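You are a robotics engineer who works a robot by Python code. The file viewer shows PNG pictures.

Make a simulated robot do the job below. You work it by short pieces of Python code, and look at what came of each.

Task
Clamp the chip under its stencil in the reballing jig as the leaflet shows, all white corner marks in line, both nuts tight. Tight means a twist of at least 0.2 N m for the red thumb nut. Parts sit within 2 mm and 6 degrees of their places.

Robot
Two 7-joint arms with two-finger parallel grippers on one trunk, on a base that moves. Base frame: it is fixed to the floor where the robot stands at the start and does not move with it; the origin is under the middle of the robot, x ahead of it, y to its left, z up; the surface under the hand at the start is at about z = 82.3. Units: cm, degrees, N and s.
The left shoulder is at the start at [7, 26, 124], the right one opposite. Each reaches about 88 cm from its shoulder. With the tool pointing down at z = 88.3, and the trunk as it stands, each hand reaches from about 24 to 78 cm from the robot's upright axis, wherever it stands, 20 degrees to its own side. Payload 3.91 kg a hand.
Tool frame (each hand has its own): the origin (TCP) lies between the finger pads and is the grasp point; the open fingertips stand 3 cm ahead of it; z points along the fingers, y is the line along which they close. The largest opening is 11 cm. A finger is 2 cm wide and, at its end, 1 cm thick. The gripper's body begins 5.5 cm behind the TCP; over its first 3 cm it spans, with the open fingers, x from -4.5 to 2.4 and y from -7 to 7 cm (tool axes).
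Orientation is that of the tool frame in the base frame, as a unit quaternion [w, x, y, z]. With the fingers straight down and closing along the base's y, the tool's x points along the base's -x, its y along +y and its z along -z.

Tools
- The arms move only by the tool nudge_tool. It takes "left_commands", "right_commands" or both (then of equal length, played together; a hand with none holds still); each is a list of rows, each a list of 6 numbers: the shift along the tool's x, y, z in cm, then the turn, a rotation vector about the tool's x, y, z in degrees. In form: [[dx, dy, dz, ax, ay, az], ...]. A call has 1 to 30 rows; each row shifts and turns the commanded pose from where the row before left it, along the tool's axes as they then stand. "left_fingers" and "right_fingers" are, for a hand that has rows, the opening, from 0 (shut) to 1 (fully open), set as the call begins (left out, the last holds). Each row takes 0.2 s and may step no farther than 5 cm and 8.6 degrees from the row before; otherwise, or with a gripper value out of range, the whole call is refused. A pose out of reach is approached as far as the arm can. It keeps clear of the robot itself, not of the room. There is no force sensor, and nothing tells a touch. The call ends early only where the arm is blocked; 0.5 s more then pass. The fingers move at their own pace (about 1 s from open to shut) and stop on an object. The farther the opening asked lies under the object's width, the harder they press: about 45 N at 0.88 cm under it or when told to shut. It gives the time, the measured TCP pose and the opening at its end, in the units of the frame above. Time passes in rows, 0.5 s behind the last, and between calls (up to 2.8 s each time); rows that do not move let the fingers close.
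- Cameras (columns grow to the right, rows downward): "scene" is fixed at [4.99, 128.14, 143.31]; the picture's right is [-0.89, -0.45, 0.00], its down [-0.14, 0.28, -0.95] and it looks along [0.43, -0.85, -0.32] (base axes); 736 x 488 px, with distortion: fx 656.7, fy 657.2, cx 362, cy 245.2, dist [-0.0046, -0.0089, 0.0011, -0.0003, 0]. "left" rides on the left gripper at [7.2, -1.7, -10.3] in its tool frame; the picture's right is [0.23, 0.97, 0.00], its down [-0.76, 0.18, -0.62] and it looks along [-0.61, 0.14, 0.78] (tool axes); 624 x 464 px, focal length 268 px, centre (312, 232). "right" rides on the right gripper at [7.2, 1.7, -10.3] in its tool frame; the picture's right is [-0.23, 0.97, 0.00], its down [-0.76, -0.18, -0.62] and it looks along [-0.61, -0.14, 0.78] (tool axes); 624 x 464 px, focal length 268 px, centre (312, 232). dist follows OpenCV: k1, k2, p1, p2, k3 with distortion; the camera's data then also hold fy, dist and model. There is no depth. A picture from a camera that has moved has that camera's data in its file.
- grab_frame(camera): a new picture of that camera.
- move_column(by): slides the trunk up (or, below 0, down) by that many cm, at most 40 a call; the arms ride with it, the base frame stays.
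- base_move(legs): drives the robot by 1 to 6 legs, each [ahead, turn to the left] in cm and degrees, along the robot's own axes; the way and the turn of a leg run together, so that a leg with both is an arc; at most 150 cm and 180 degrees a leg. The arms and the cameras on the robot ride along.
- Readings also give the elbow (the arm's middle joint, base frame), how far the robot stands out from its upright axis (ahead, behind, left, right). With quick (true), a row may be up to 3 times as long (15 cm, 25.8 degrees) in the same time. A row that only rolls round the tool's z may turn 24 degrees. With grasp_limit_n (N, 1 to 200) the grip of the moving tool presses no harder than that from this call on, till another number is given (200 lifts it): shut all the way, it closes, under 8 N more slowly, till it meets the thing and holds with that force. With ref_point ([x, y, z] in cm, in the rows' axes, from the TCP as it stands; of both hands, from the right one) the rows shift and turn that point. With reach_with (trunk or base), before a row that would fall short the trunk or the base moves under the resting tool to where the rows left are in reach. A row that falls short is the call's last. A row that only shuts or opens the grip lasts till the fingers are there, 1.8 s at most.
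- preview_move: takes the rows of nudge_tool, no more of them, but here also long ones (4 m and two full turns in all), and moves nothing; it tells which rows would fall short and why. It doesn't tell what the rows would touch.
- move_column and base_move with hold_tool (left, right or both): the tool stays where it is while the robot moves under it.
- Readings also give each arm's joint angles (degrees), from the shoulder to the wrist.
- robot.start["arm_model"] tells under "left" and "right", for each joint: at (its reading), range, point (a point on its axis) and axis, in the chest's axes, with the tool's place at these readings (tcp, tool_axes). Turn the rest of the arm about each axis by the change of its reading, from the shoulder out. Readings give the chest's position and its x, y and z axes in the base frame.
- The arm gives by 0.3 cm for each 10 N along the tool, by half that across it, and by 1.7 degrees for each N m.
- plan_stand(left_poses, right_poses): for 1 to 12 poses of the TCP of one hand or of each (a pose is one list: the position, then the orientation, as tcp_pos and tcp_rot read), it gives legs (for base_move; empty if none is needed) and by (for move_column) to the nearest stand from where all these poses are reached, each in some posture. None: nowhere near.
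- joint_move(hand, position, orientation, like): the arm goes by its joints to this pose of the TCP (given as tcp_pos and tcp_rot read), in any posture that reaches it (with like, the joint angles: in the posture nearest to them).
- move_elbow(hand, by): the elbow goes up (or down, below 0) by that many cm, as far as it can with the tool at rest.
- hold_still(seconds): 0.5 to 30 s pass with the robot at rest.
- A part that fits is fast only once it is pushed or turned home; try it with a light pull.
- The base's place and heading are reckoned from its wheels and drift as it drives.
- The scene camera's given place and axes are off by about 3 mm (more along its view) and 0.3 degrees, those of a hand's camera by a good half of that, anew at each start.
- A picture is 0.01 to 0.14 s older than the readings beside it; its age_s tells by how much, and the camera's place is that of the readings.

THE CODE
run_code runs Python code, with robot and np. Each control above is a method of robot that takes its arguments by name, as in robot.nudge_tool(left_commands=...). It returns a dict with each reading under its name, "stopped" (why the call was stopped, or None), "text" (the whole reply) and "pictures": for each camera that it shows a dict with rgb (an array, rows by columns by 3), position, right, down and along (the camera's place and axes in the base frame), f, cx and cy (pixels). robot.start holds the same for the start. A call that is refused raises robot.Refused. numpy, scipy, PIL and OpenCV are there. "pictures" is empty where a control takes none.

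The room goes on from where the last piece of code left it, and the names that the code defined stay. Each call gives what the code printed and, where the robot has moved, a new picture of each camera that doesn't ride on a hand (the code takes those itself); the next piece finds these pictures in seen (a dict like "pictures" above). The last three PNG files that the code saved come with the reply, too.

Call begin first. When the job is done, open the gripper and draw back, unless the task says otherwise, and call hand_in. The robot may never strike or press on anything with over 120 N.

Request:
begin()

```text
The code runs in /workdir/runs/start0.
t: 0.0
left_tcp_pos: [57.2, 20.37, 110.63]
left_tcp_rot: [0.0, 0.0, 1.0, -0.001]
left_finger_gap: 11.03
left_joint angles: [114.2, 21.9, -107.6, 85.9, -83.7, 22.9, 151.8]
left_elbow: [40.59, 37.37, 138.0]
right_tcp_pos: [48.35, -28.58, 113.59]
right_tcp_rot: [-0.001, 0.001, 1.0, 0.001]
right_finger_gap: 10.98
right_joint angles: [123.9, 39.2, -109.0, 111.7, -83.6, 25.2, 159.5]
right_elbow: [33.19, -47.81, 140.46]
trunk travel left (down, up): [-75.0, 19.0]
robot x, y, heading: [0.08, -0.24, 0.1]
stands out: [62.6, 28.4, 45.1, 55.1]
chest position: [0.08, -0.04, 124.03]
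chest axes: [[1.0, 0.0, -0.0002], [0.0, 1.0, 0.0001], [0.0002, -0.0001, 1.0]]
at 0 s; pictures: scene
```

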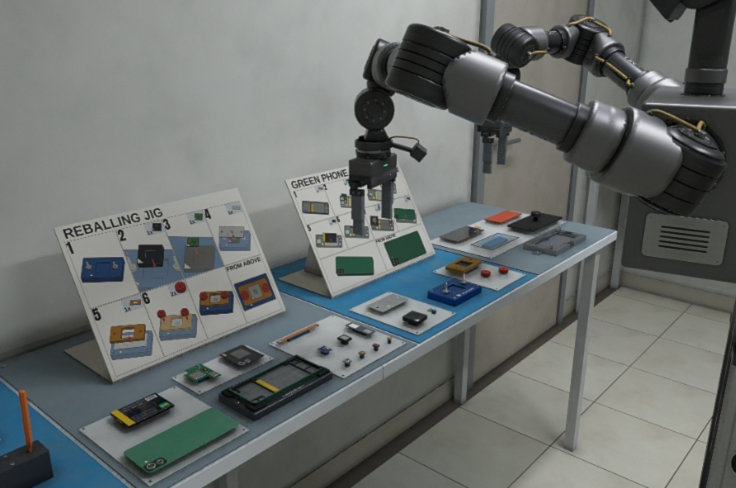

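```python
from PIL import Image
import cv2
print(robot.start.keys())
print(robot.start['arm_model'])
def save(p,name,scale=1):
    im=Image.fromarray(p['rgb'])
    if scale!=1: im=im.resize((int(im.width*scale),int(im.height*scale)),Image.LANCZOS)
    im.save(name)
for c in ['left','right']:
    r=robot.grab_frame(camera=c)
    p=r['pictures'][c]
    print({k:v for k,v in p.items() if k!='rgb'})
    save(p,c+'.png',2)
s=robot.start['pictures']['scene']
im=Image.fromarray(s['rgb']).crop((40,170,300,390)).resize((1300,1100),Image.LANCZOS); im.save('leaf.png')
```

```text
dict_keys(['stopped', 'text', 't', 'left_tcp_pos', 'left_tcp_rot', 'left_finger_gap', 'left_joint angles', 'left_elbow', 'right_tcp_pos', 'right_tcp_rot', 'right_finger_gap', 'right_joint angles', 'right_elbow', 'trunk travel left (down, up)', 'robot x, y, heading', 'stands out', 'chest position', 'chest axes', 'pictures', 'arm_model'])
{'left': {'at': [114.19, 21.92, -107.56, 85.9, -83.65, 22.86, 151.8], 'range': [[-66.0, 170.0], [-23.0, 147.0], [-147.0, 147.0], [2.0, 144.0], [-84.0, 84.0], [-115.0, 115.0], [-172.0, 172.0]], 'point': [[6.98, 18.79, 0.01], [6.98, 26.02, 0.01], [16.58, 30.26, 4.32], [40.39, 37.4, 14.0], [54.68, 18.9, 12.84], [57.34, 20.32, 5.7], [57.34, 20.32, 0.2]], 'axis': [[0.0, -1.0, 0.0001], [-0.4099, 0.0, 0.9121], [-0.8462, -0.3733, -0.3803], [0.2881, 0.2798, -0.9158], [-0.812, -0.4355, -0.3885], [-0.4726, 0.8813, -0.0002], [-0.0002, 0.0001, 1.0]], 'slides': [False, False, False, False, False, False, False], 'tcp': [57.34, 20.32, -13.3], 'tool_axes': [[-1.0, 0.0, -0.0002], [0.0, 1.0, -0.0001], [0.0002, -0.0001, -1.0]]}, 'right': {'at': [123.91, 39.23, -108.99, 111.66, -83.65, 25.18, 159.5], 'range': [[-66.0, 170.0], [-23.0, 147.0], [-147.0, 147.0], [2.0, 144.0], [-84.0, 84.0], [-115.0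, 115.0], [-172.0, 172.0]], 'point': [[6.98, -18.77, 0.01], [6.98, -26.01, 0.01], [14.27, -33.19, 4.92], [33.4, -47.67, 16.57], [45.14, -27.44, 15.56], [48.23, -28.6, 8.54], [48.23, -28.6, 3.04]], 'axis': [[0.0, -1.0, 0.0001], [0.5581, 0.0, -0.8298], [0.6427, -0.6325, 0.4323], [-0.3569, 0.2521, 0.8995], [0.8475, -0.3175, 0.4253], [0.3509, 0.9364, -0.0002], [-0.0003, -0.0001, -1.0]], 'slides': [False, False, False, False, False, False, False], 'tcp': [48.22, -28.6, -10.46], 'tool_axes': [[-1.0, 0.0008, 0.0003], [0.0008, 1.0, -0.0001], [-0.0003, -0.0001, -1.0]]}}
{'position': array([ 50.15,  18.52, 120.99]), 'right': array([-0.2287,  0.9734, -0.0024]), 'down': array([0.7606, 0.1803, 0.6238]), 'along': array([ 0.6076,  0.1408, -0.7817]), 'f': 267.6, 'cx': 312.0, 'cy': 232.0, 'age_s': 0.019}
{'position': array([ 41.02, -26.99, 123.76]), 'right': array([ 2.277e-01,  9.738e-01, -2.000e-04]), 'down': array([ 0.7618, -0.178 ,  0.6229]), 'along': array([ 0.6065, -0.1419, -0.7824]), 'f': 267.6, 'cx': 312.0, 'cy': 232.0, 'age_s': 0.022}
at 0 s; pictures: left.png, right.png, leaf.png
```

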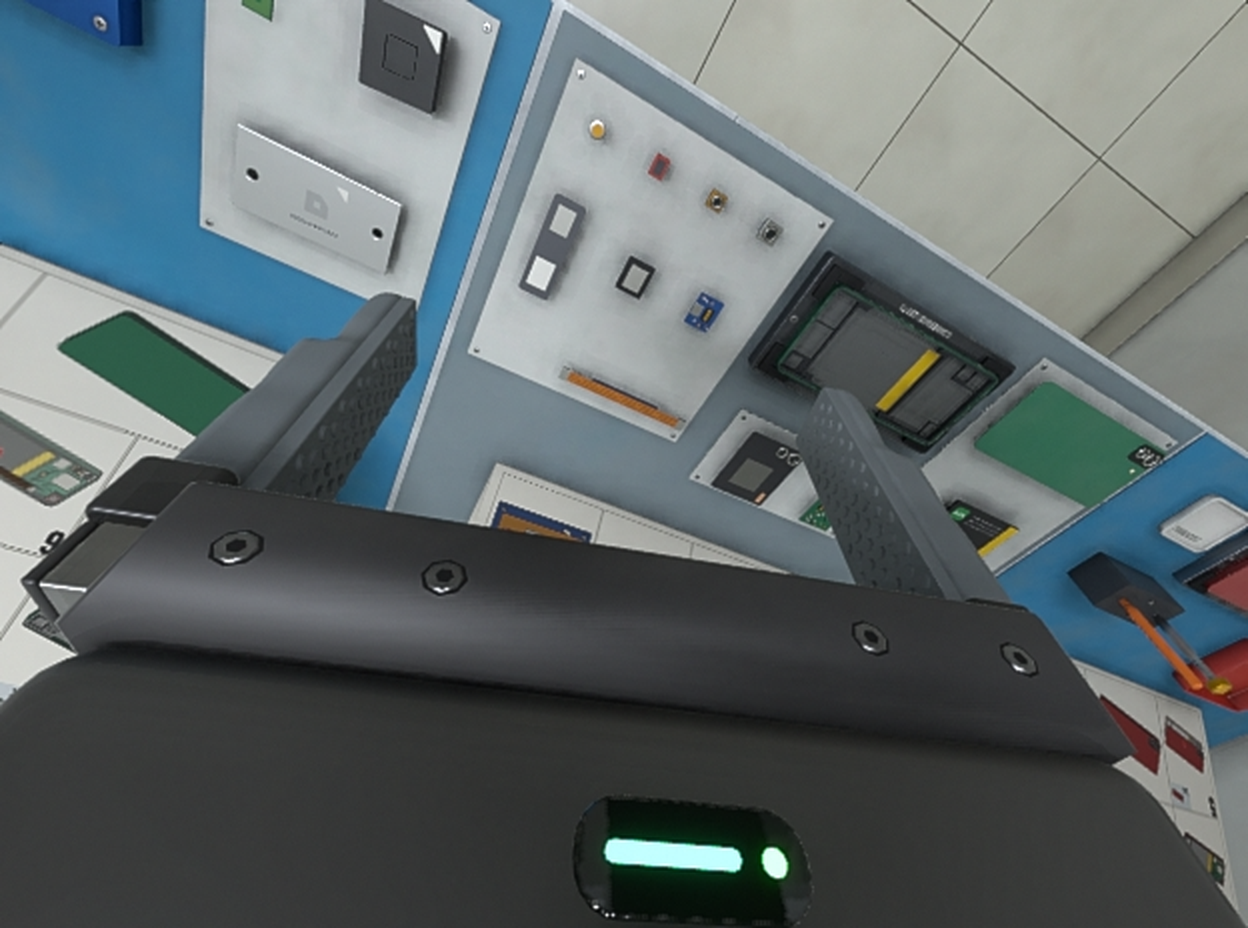

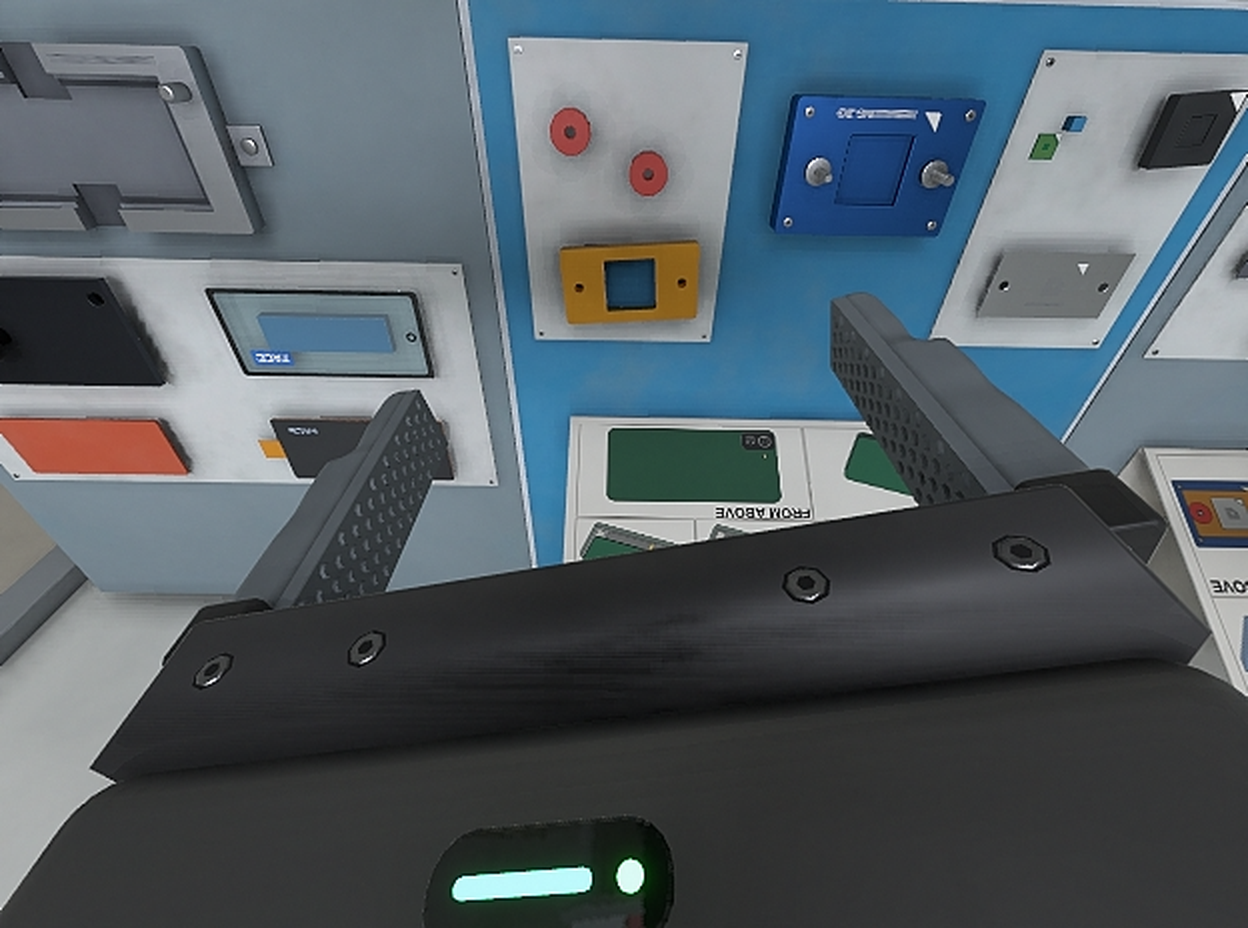

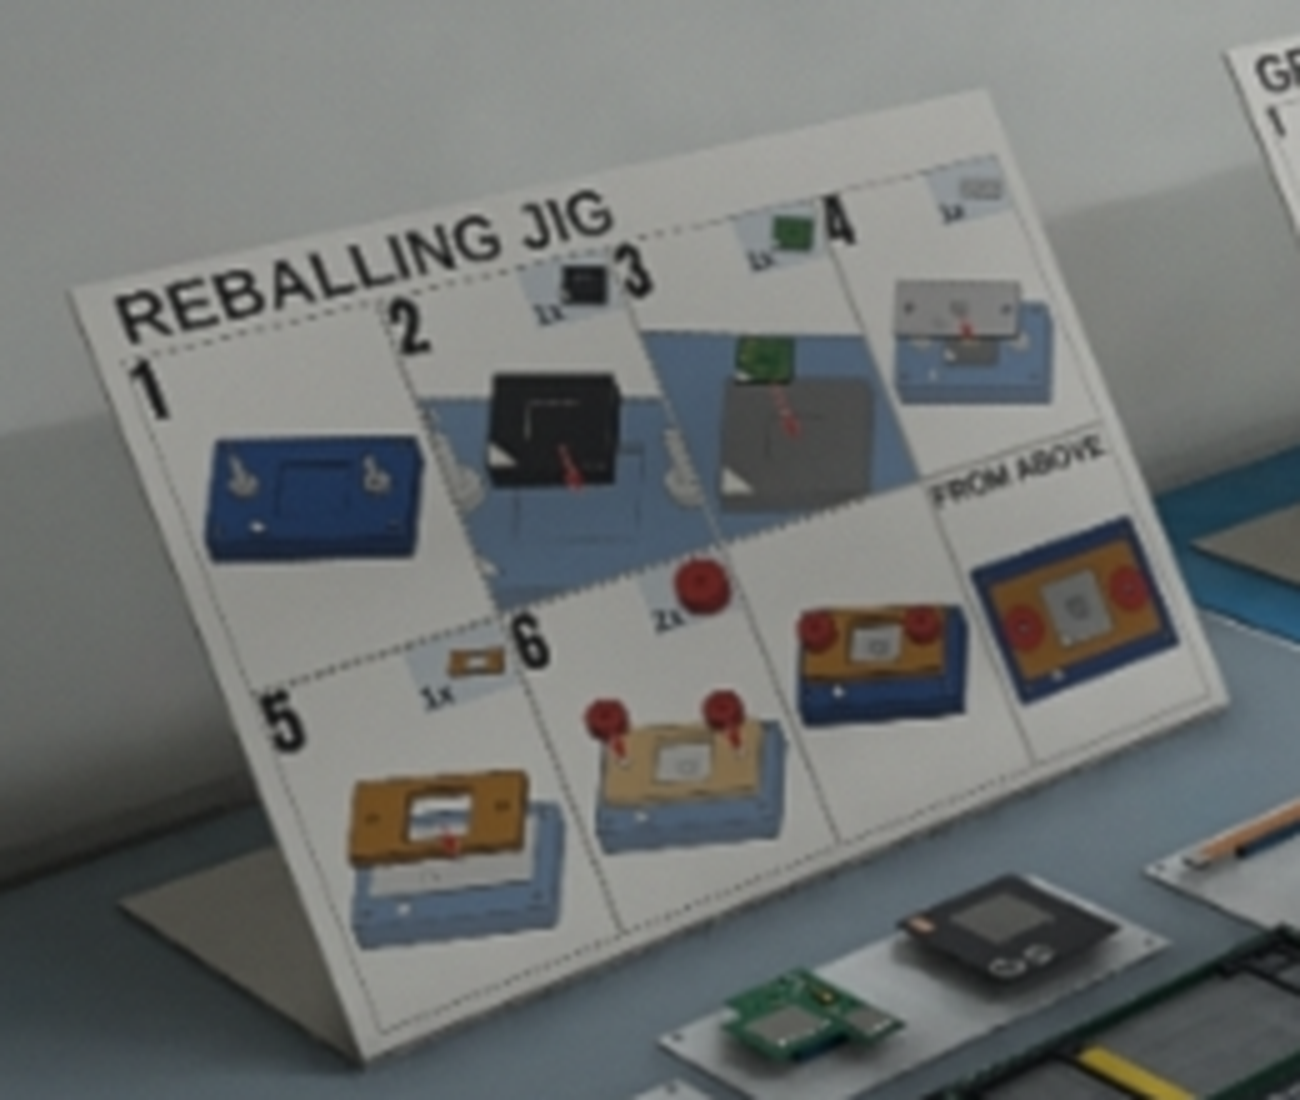

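```python
from scipy.spatial.transform import Rotation as Rot
np.set_printoptions(precision=3,suppress=True,linewidth=160)
def q2R(q): return Rot.from_quat([q[1],q[2],q[3],q[0]]).as_matrix()
def R2q(R):
    q=Rot.from_matrix(R).as_quat(); return [q[3],q[0],q[1],q[2]]
def ray(p,u,v):
    d=np.array(p['along'])+np.array(p['right'])*(u-p['cx'])/p['f']+np.array(p['down'])*(v-p['cy'])/p['f']
    return np.array(p['position']),d/np.linalg.norm(d)
def onz(p,u,v,z):
    o,d=ray(p,u,v); return o+d*(z-o[2])/d[2]
def proj(p,X):
    d=np.atleast_2d(X)-np.array(p['position'])
    w=d@np.array(p['along'])
    return np.stack([p['cx']+p['f']*(d@np.array(p['right']))/w,p['cy']+p['f']*(d@np.array(p['down']))/w],-1)
last=dict(robot.start)
def grab(c):
    global last
    r=robot.grab_frame(camera=c)
    p=r['pictures'][c]
    for k in r:
        if k not in('pictures',): last[k]=r[k]
    if c!='scene':
        p['tcp']=np.array(last[c+'_tcp_pos']); p['R']=q2R(last[c+'_tcp_rot']); p['gap']=last[c+'_finger_gap']
    return p
r=robot.grab_frame(camera='right'); print(r.keys()); print(r['text'])
pR0=grab('right'); pL0=grab('left')
for n,(u,v,z) in dict(jig=(875,170,84),nut1=(570,131,84),nut2=(648,173,84),frame=(630,284,84),chip=(1045,147,84),blue=(1073,123,83),sten=(1055,285,84),hold=(1195,128,84),tr1=(509,38,82.4),tr2=(748,42,82.4),tr3=(712,341,82.4),tr4=(535,339,82.4)).items():
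    print(n,onz(pR0,u/2,v/2,z))
for n,(u,v,z) in dict(sten=(315,203,84),hold=(400,58,84),chip=(258,8,84),leafc=(495,465,82.3),e1=(556,0,82.3),e2=(1205,432,82.3)).items():
    print(n,onz(pL0,u/2,v/2,z))
s=robot.start['pictures']['scene']
print({k:v for k,v in s.items() if k!='rgb'})
for n,(u,v) in dict(l1=(112,382),l2=(286,311),g1=(331,297),g2=(436,254),back=(64,351)).items(): print(n,onz(s,u,v,82.3))
```

```text
dict_keys(['stopped', 'text', 'taken', 'pictures'])
taken
jig [ 51.442 -12.404  84.   ]
nut1 [ 44.743 -31.388  84.   ]
nut2 [ 48.202 -27.041  84.   ]
frame [ 55.164 -29.841  84.   ]
chip [52.566 -1.8   84.   ]
blue [51.807  0.258 83.   ]
sten [62.49   1.172 84.   ]
hold [53.594  7.184 84.   ]
tr1 [ 39.441 -33.768  82.4  ]
tr2 [ 42.923 -19.713  82.4  ]
tr3 [ 61.971 -24.348  82.4  ]
tr4 [ 58.436 -38.681  82.4  ]
sten [62.726  1.155 84.   ]
hold [53.877  6.62  84.   ]
chip [53.42  -0.616 84.   ]
leafc [83.095 13.883 82.3  ]
e1 [49.484 14.447 82.3  ]
e2 [64.93  74.404 82.3  ]
{'position': array([  4.99, 128.14, 143.31]), 'right': array([-0.891, -0.454,  0.   ]), 'down': array([-0.143,  0.281, -0.949]), 'along': array([ 0.431, -0.846, -0.316]), 'f': 656.7, 'cx': 362.0, 'cy': 245.2, 'fy': 657.2, 'dist': array([-0.005, -0.009,  0.001, -0.   ,  0.   ]), 'model': 'radial', 'age_s': 0.056}
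l1 [92.943 55.158 82.3  ]
l2 [82.143 14.552 82.3  ]
g1 [77.078  2.873 82.3  ]
g2 [ 65.991 -37.731  82.3  ]
back [110.712  50.772  82.3  ]
at 0 s; pictures: none, as the robot has not moved
```

```python
last=dict(robot.start)
def upd(r):
    for k in r:
        if k!='pictures': last[k]=r[k]
    return r
def grab(c):
    p=robot.grab_frame(camera=c)['pictures'][c]
    if c!='scene':
        p['tcp']=np.array(last[c+'_tcp_pos']); p['R']=q2R(last[c+'_tcp_rot']); p['gap']=last[c+'_finger_gap']; p['hand']=c
    return p
def meas(h): return np.array(last[h+'_tcp_pos'],float),q2R(last[h+'_tcp_rot'])
R0=np.array([[-1,0,0],[0,1,0],[0,0,-1.]])
def Rz(a): return Rot.from_euler('z',a,degrees=True).as_matrix()
def Ry(a): return Rot.from_euler('y',a,degrees=True).as_matrix()
def Rx(a): return Rot.from_euler('x',a,degrees=True).as_matrix()
def ori(yaw,tilt=0,roll=0): return Rz(yaw)@Ry(-tilt)@Rx(roll)@R0   # tilt>0: fingers point ahead
cmd={h:meas(h) for h in('left','right')}
def mkrows(P0,Ra,P1,Rb,step=3.0,ang=7.0,n=None):
    rv=Rot.from_matrix(Ra.T@Rb).as_rotvec()
    if n is None: n=int(max(1,np.ceil(np.linalg.norm(P1-P0)/step-1e-6),np.ceil(np.degrees(np.linalg.norm(rv))/ang-1e-6)))
    rows=[];R=Ra.copy();dR=Rot.from_rotvec(rv/n).as_matrix()
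    for i in range(n):
        rows.append([float(x) for x in list(R.T@((P1-P0)/n))+list(np.degrees(rv/n))]); R=R@dR
    return rows
def status(h):
    P,R=meas(h); Pc,Rc=cmd[h]
    print(h,'t',last['t'],'pos',P,'err',P-Pc,'rot err(base)',np.degrees(Rot.from_matrix(R@Rc.T).as_rotvec()),'gap',last[h+'_finger_gap'],'j',last[h+'_joint angles'],'stopped',last['stopped'])
def go(h,P=None,R=None,f=None,step=3.0,ang=7.0,quiet=False,n=None,**kw):
    P0,Ra=cmd[h]
    P=P0 if P is None else np.array(P,float); R=Ra if R is None else R
    rows=mkrows(P0,Ra,P,R,step,ang,n)
    for i in range(0,len(rows),30):
        a={h+'_commands':rows[i:i+30]}
        if f is not None: a[h+'_fingers']=float(f)
        r=upd(robot.nudge_tool(**a,**kw))
        if r['stopped']:
            print('STOPPED',r['text']); cmd[h]=meas(h); status(h); return r
    cmd[h]=(P,R)
    if not quiet: status(h)
    return r
def prev(h,P,R):
    P0,Ra=cmd[h]; rows=mkrows(P0,Ra,np.array(P,float),R,step=4.5,ang=8)
    r=robot.preview_move(**{h+'_commands':rows}); print(r['text']); return r
prev('left',[74,38,108],ori(-15,35))
```

```text
every row is in reach
at 0 s; pictures: scene
```

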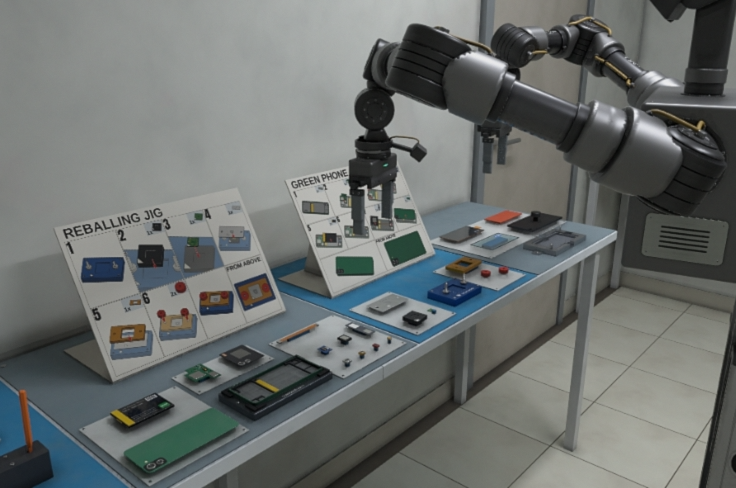

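```python
go('left',[74,38,108],ori(-15,40))
p=grab('left'); pleaf=p
Image.fromarray(p['rgb'][::-1,::-1]).resize((1560,1160),Image.LANCZOS).save('a.png')
```

```text
left t 2.5 pos [ 74.19  38.08 108.08] err [0.19 0.08 0.08] rot err(base) [ 0.066 -0.133 -0.016] gap 11.03 j [108.2, 43.1, -118.0, 74.9, -40.2, 3.2, 112.2] stopped None
at 2 s; pictures: scene, a.png
```

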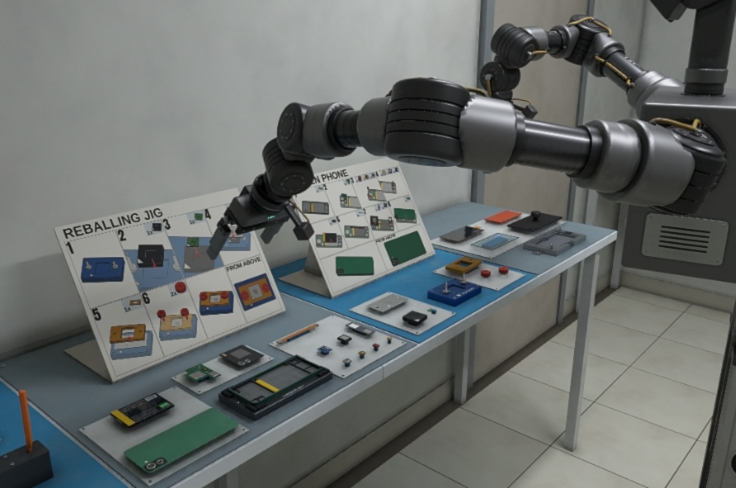

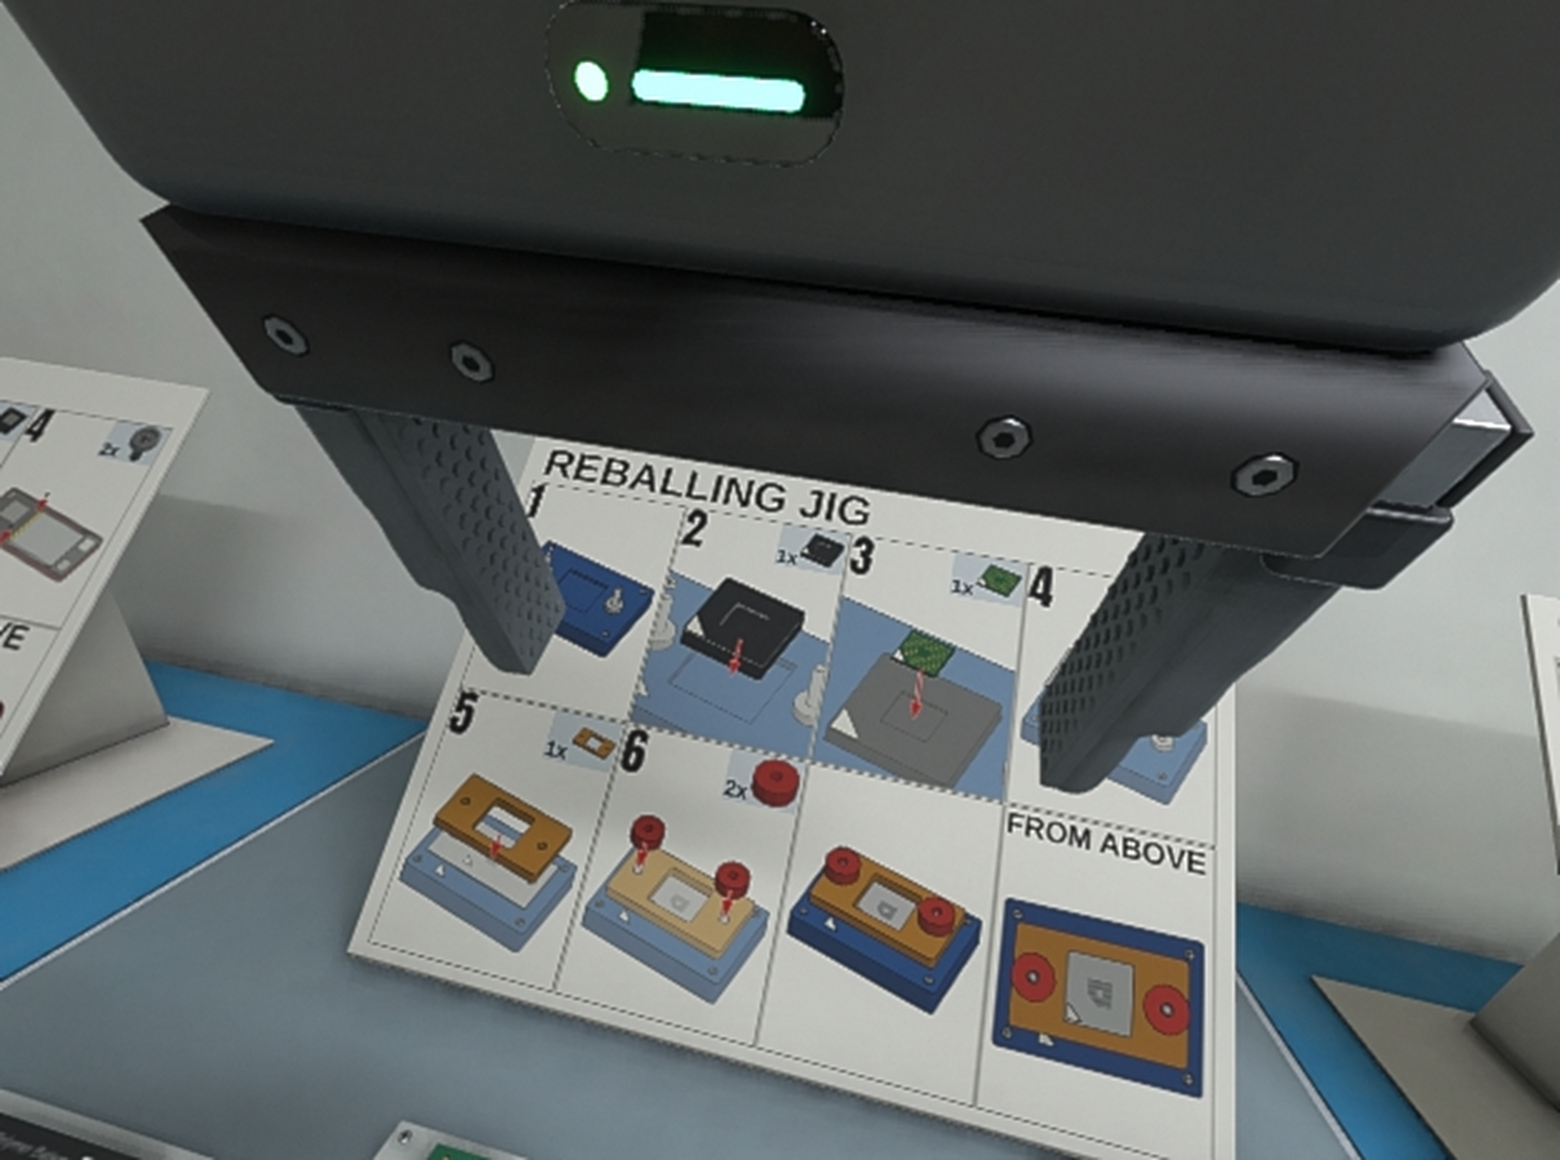

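```python
go('left',[83,30,105],ori(-15,55))
p=grab('left'); pleaf2=p
Image.fromarray(p['rgb'][::-1,::-1]).crop((60,150,624,464)).resize((564*3,314*3),Image.LANCZOS).save('a.png')
```

```text
left t 4.0 pos [ 83.02  29.85 105.05] err [ 0.02 -0.15  0.05] rot err(base) [0.154 0.092 0.046] gap 11.03 j [95.7, 31.6, -113.8, 61.1, -21.7, -4.1, 110.5] stopped None
at 4 s; pictures: scene, a.png
```

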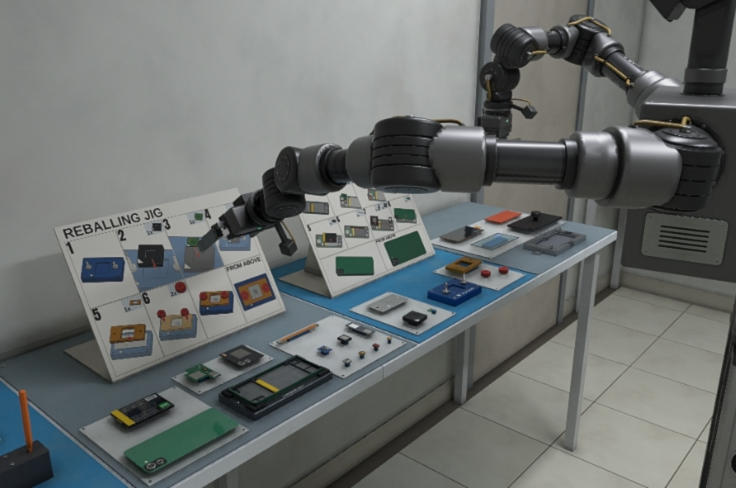

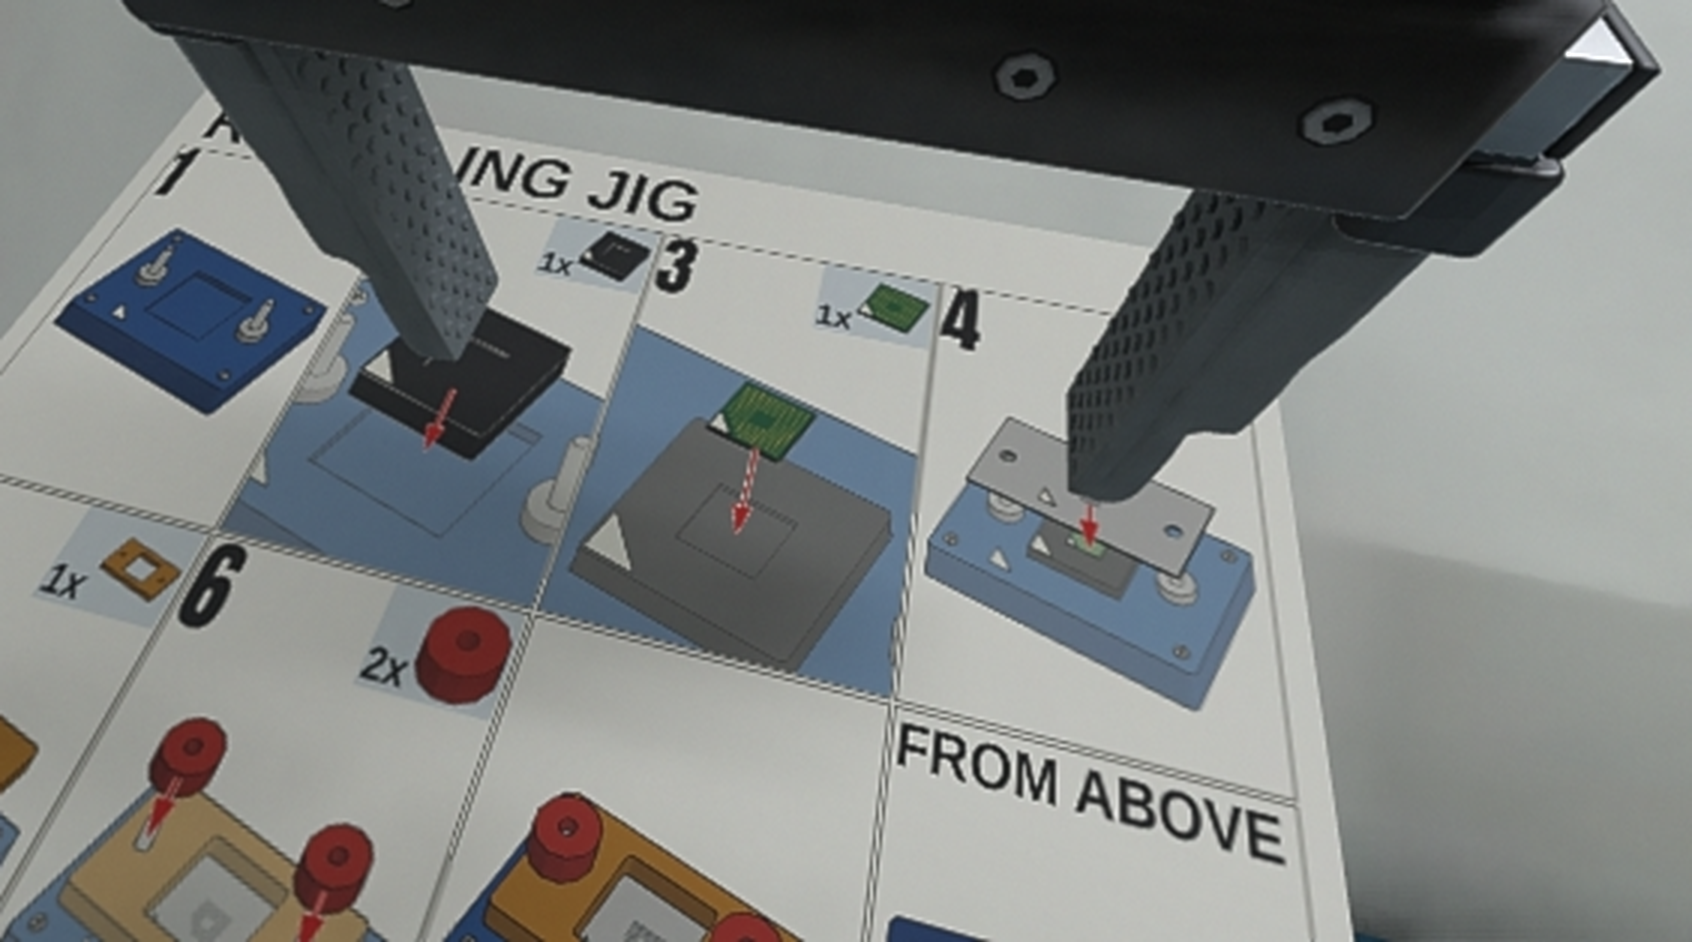

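```python
def camoff(p):
    Rc=np.stack([p['right'],p['down'],p['along']],1)
    return p['R'].T@(p['position']-p['tcp']), Rot.from_matrix(p['R'].T@Rc).as_rotvec(degrees=True)
for p in (pL0,pleaf,pleaf2): print(camoff(p))
def show(p,name='a.png',box=None,s=2.5):
    im=Image.fromarray(p['rgb'])
    if box: im=im.crop(box)
    im.resize((int(im.width*s),int(im.height*s)),Image.LANCZOS).save(name)
go('left',[70,25,110],ori(-15,20))
go('left',[60,4,98],ori(-15,0))
p=grab('left'); print(camoff(p)); views=[p]
show(p,box=(0,0,624,300))
```

```text
(array([  7.05 ,  -1.871, -10.356]), array([-32.557, -25.83 ,  73.659]))
(array([  7.418,  -1.948, -10.163]), array([-32.548, -25.815,  73.603]))
(array([  7.226,  -1.621, -10.155]), array([-32.454, -25.813,  73.823]))
left t 5.5 pos [ 70.26  24.93 110.06] err [ 0.26 -0.07  0.06] rot err(base) [-0.154 -0.083 -0.081] gap 11.03 j [112.4, 24.2, -115.9, 70.7, -63.3, 13.9, 124.6] stopped None
left t 8.0 pos [60.05  3.93 97.71] err [ 0.05 -0.07 -0.29] rot err(base) [ 0.114 -0.015  0.182] gap 11.03 j [101.0, -3.2, -114.8, 63.9, -71.8, 20.8, 143.1] stopped None
(array([  7.217,  -1.919, -10.492]), array([-32.606, -25.792,  73.854]))
at 8 s; pictures: scene, a.png
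```

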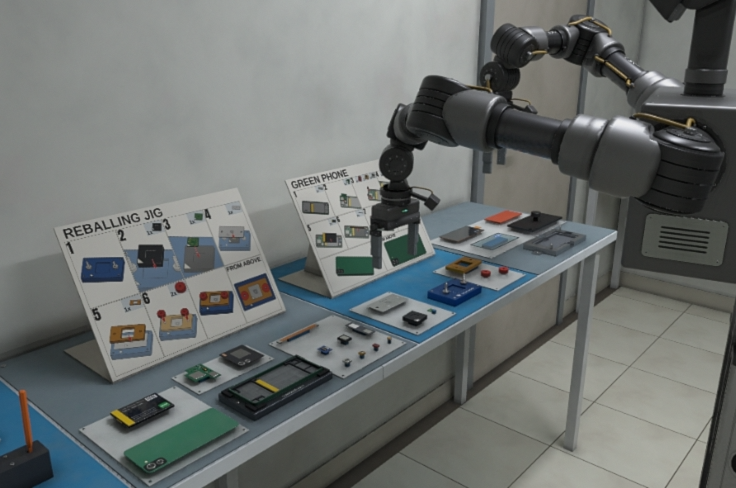

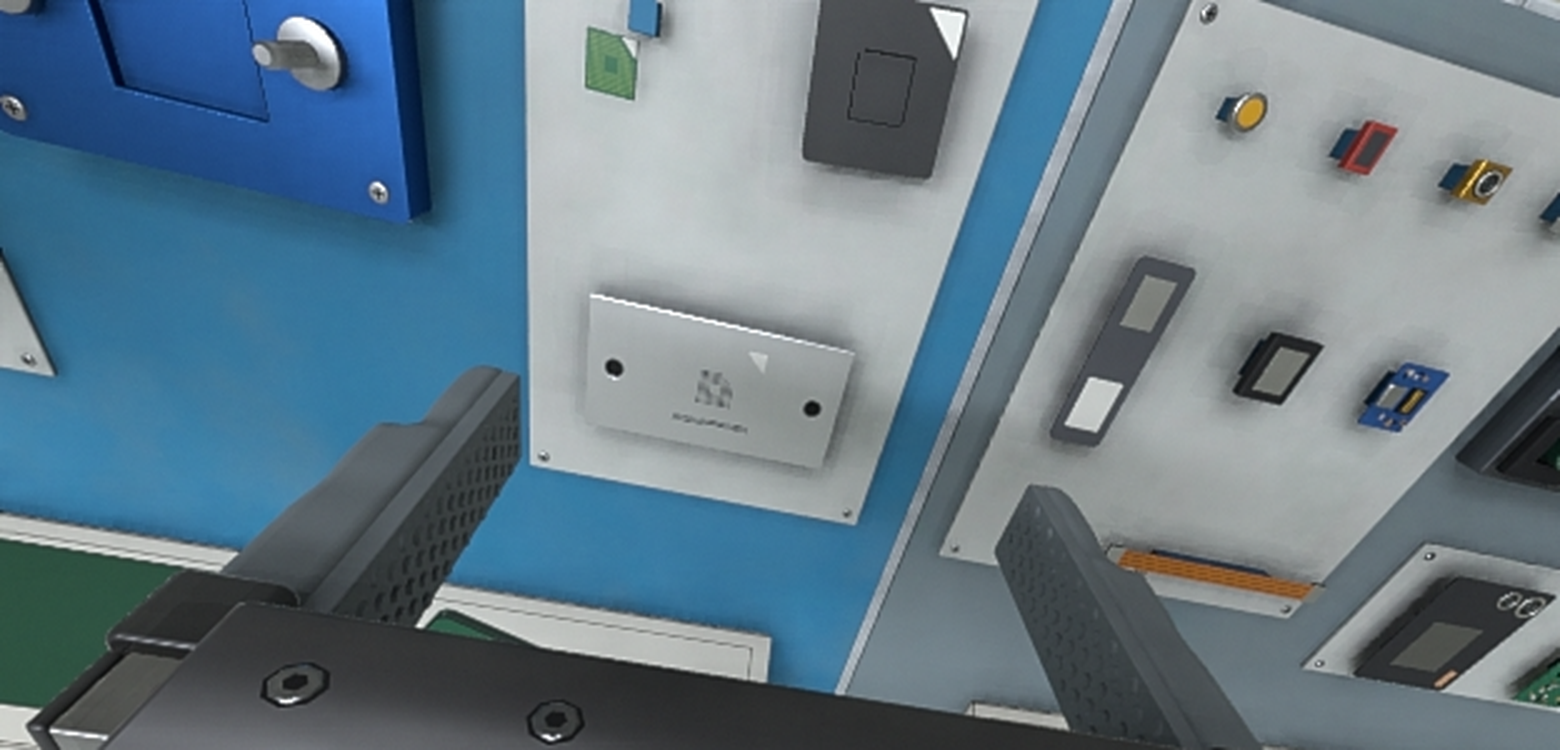

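```python
def camoff2(p,P,R):
    Rc=np.stack([p['right'],p['down'],p['along']],1)
    return R.T@(p['position']-np.array(P)), Rot.from_matrix(R.T@Rc).as_rotvec(degrees=True)
print(camoff2(pleaf,[74,38,108],ori(-15,40)));print(camoff2(pleaf2,[83,30,105],ori(-15,55)));print(camoff2(p,[60,4,98],ori(-15,0)))
views[0]['cmd']=(np.array([60,4,98.]),ori(-15,0))
_g=grab
def grab(c):
    p=_g(c)
    if c!='scene': p['cmd']=(cmd[c][0].copy(),cmd[c][1].copy()); p['j']=last[c+'_joint angles']
    return p
go('left',[53.5,3,92],ori(-15,0))
p=grab('left'); views.append(p); print(camoff2(p,*p['cmd']))
show(p,'a.png',box=(0,0,624,300))
go('left',[51,0,91],ori(-15,30))
p=grab('left'); views.append(p); print(camoff2(p,*p['cmd']))
show(p,'b.png',box=(0,0,624,300))
```

```text
(array([  7.264,  -1.823, -10.103]), array([-32.664, -25.893,  73.667]))
(array([  7.131,  -1.771, -10.15 ]), array([-32.447, -25.663,  73.957]))
(array([  7.141,  -2.017, -10.2  ]), array([-32.72 , -25.648,  73.717]))
left t 9.0 pos [53.65  2.99 91.89] err [ 0.15 -0.01 -0.11] rot err(base) [ 0.212 -0.143  0.182] gap 11.03 j [94.9, 0.7, -111.0, 80.8, -70.2, 7.9, 155.6] stopped None
(array([  7.114,  -1.886, -10.11 ]), array([-32.748, -25.67 ,  73.799]))
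left t 10.5 pos [51.16  0.   90.93] err [ 0.16  0.   -0.07] rot err(base) [-0.104 -0.132  0.232] gap 11.03 j [81.5, 4.4, -97.8, 103.7, -80.1, -40.3, 172.8] stopped None
(array([  7.181,  -1.811, -10.196]), array([-32.807, -25.898,  73.576]))
at 11 s; pictures: scene, a.png, b.png
```

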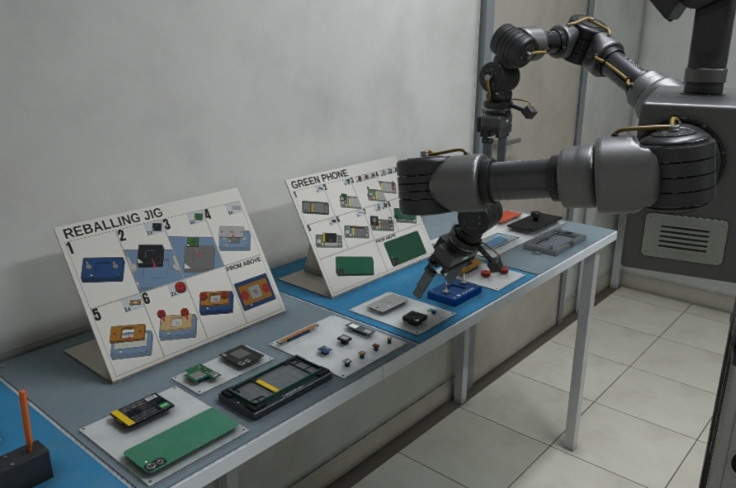

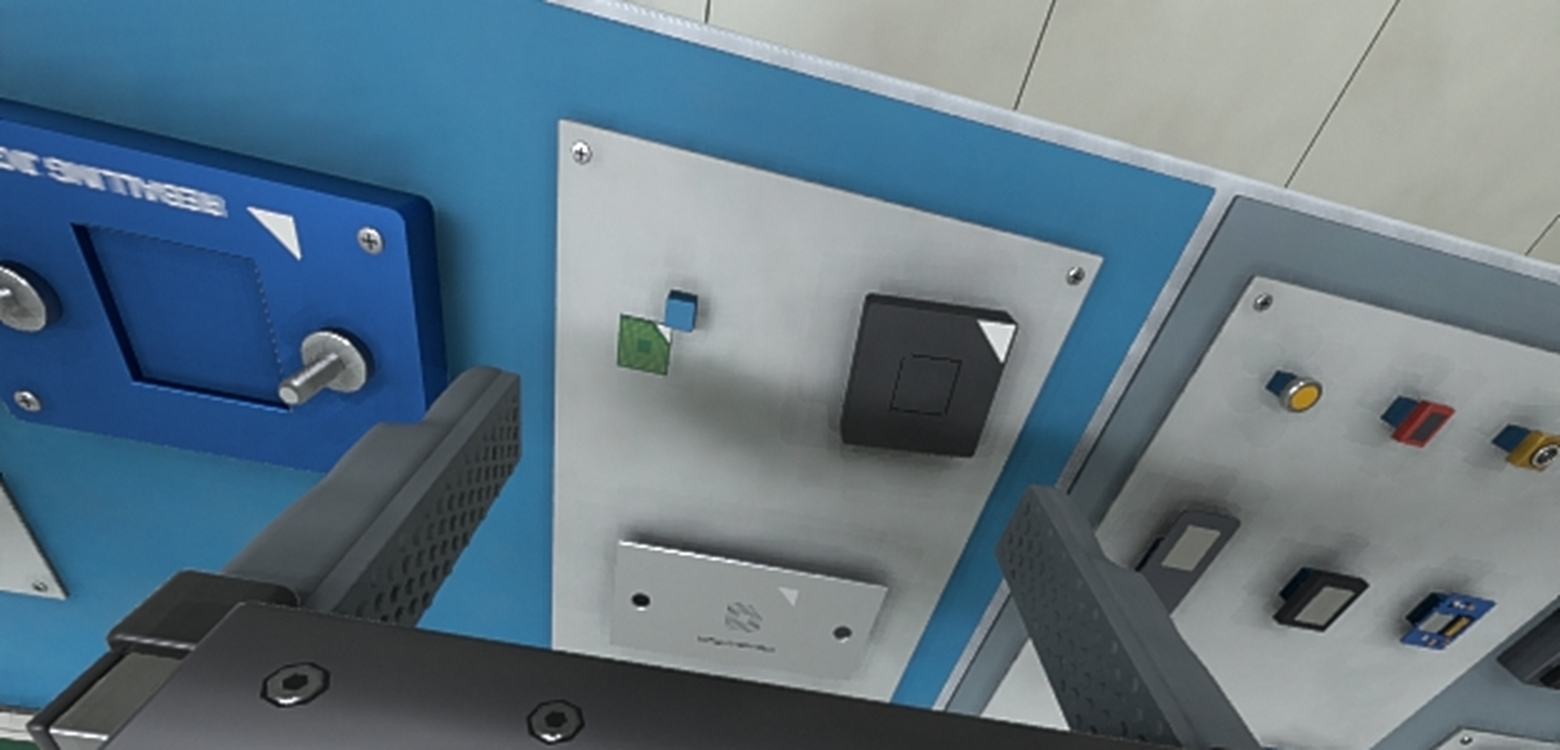

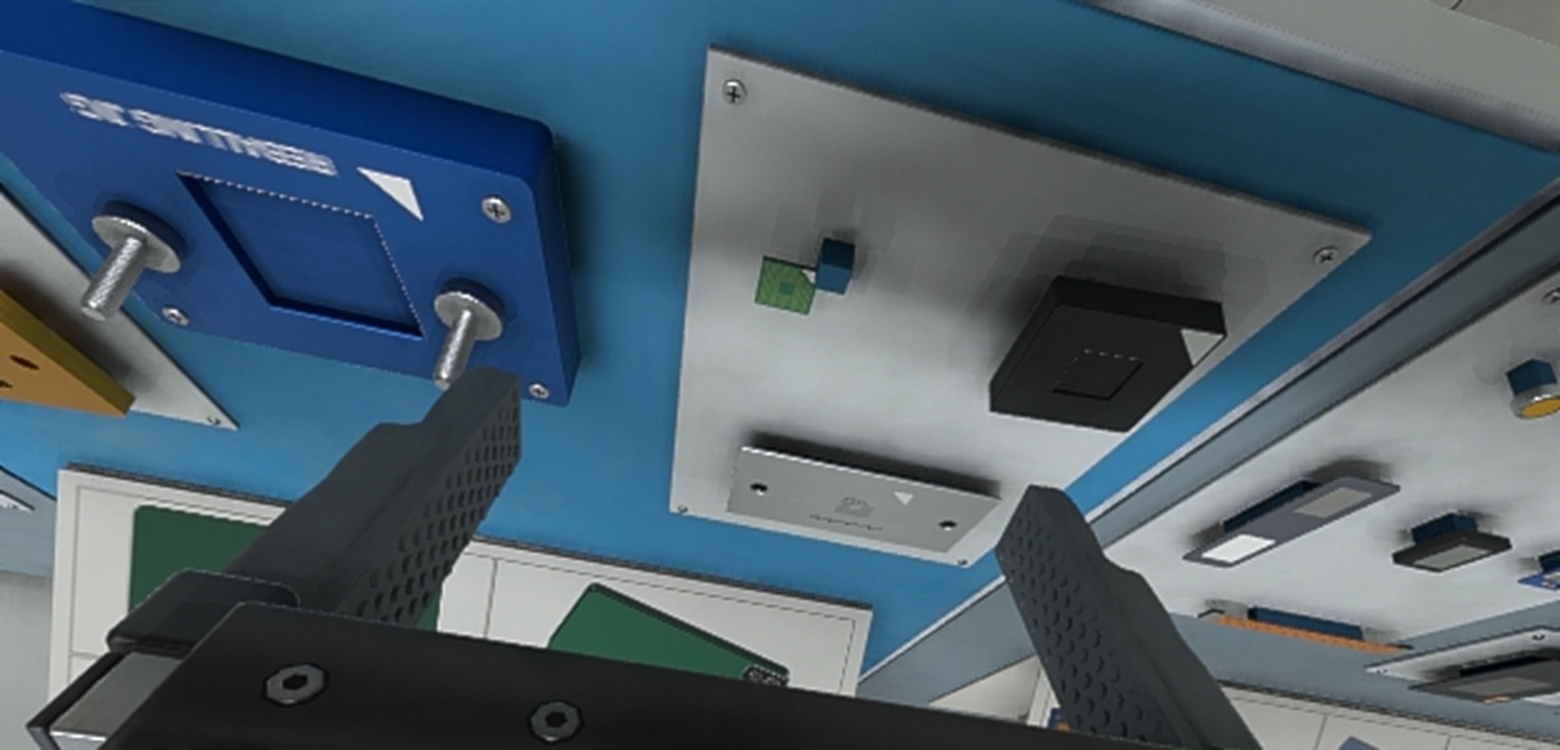

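```python
go('left',[54,0,94],ori(-15,0),quiet=True)
go('left',[54,-3,93],ori(-60,0)); views.append(grab('left'))
go('left',[53,-5,93],ori(-105,0)); views.append(grab('left')); show(views[-1],'a.png',box=(0,0,624,300))
go('left',[55,2,93],ori(-105,0)); views.append(grab('left')); show(views[-1],'b.png',box=(0,0,624,300))
go('left',[52,28,102],ori(-90,0))
for P,R in [([52,-12,92],ori(-15)),([52,-12,88],ori(75)),([53,7,88],ori(75)),([62,1,88],ori(75)),([45,-31,88],ori(75)),([52,-12,88],ori(160))]:
    prev('right',P,R)
```

```text
left t 13.8 pos [54.17 -3.18 93.03] err [ 0.17 -0.18  0.03] rot err(base) [0.157 0.042 0.098] gap 11.03 j [97.1, -10.0, -117.2, 70.4, -65.1, 15.9, 112.2] stopped None
left t 15.6 pos [53.22 -5.06 92.93] err [ 0.22 -0.06 -0.07] rot err(base) [ 0.182  0.14  -0.114] gap 11.03 j [100.6, -14.1, -124.0, 71.7, -57.9, 20.9, 73.5] stopped None
left t 16.7 pos [55.33  2.11 93.01] err [0.33 0.11 0.01] rot err(base) [0.342 0.118 0.137] gap 11.03 j [101.3, -4.6, -124.9, 77.7, -57.1, 18.3, 69.3] stopped None
left t 19.3 pos [ 52.42  27.99 102.03] err [ 0.42 -0.01  0.03] rot err(base) [-0.162 -0.162 -0.   ] gap 11.03 j [115.7, 33.8, -124.3, 105.4, -65.7, 15.3, 68.5] stopped None
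right hand would fall short: row 3, 4, 5, 6, 7 (row 3: joint 5, 7 at its end (1 is at the shoulder); short by 1.6 cm and 1.0 degrees; another posture of the arm reaches the last pose; with reach_with the robot looks for a place from which the rows are in reach)
every row is in reach
every row is in reach
every row is in reach
every row is in reach
every row is in reach
at 19 s; pictures: scene, a.png, b.png
```

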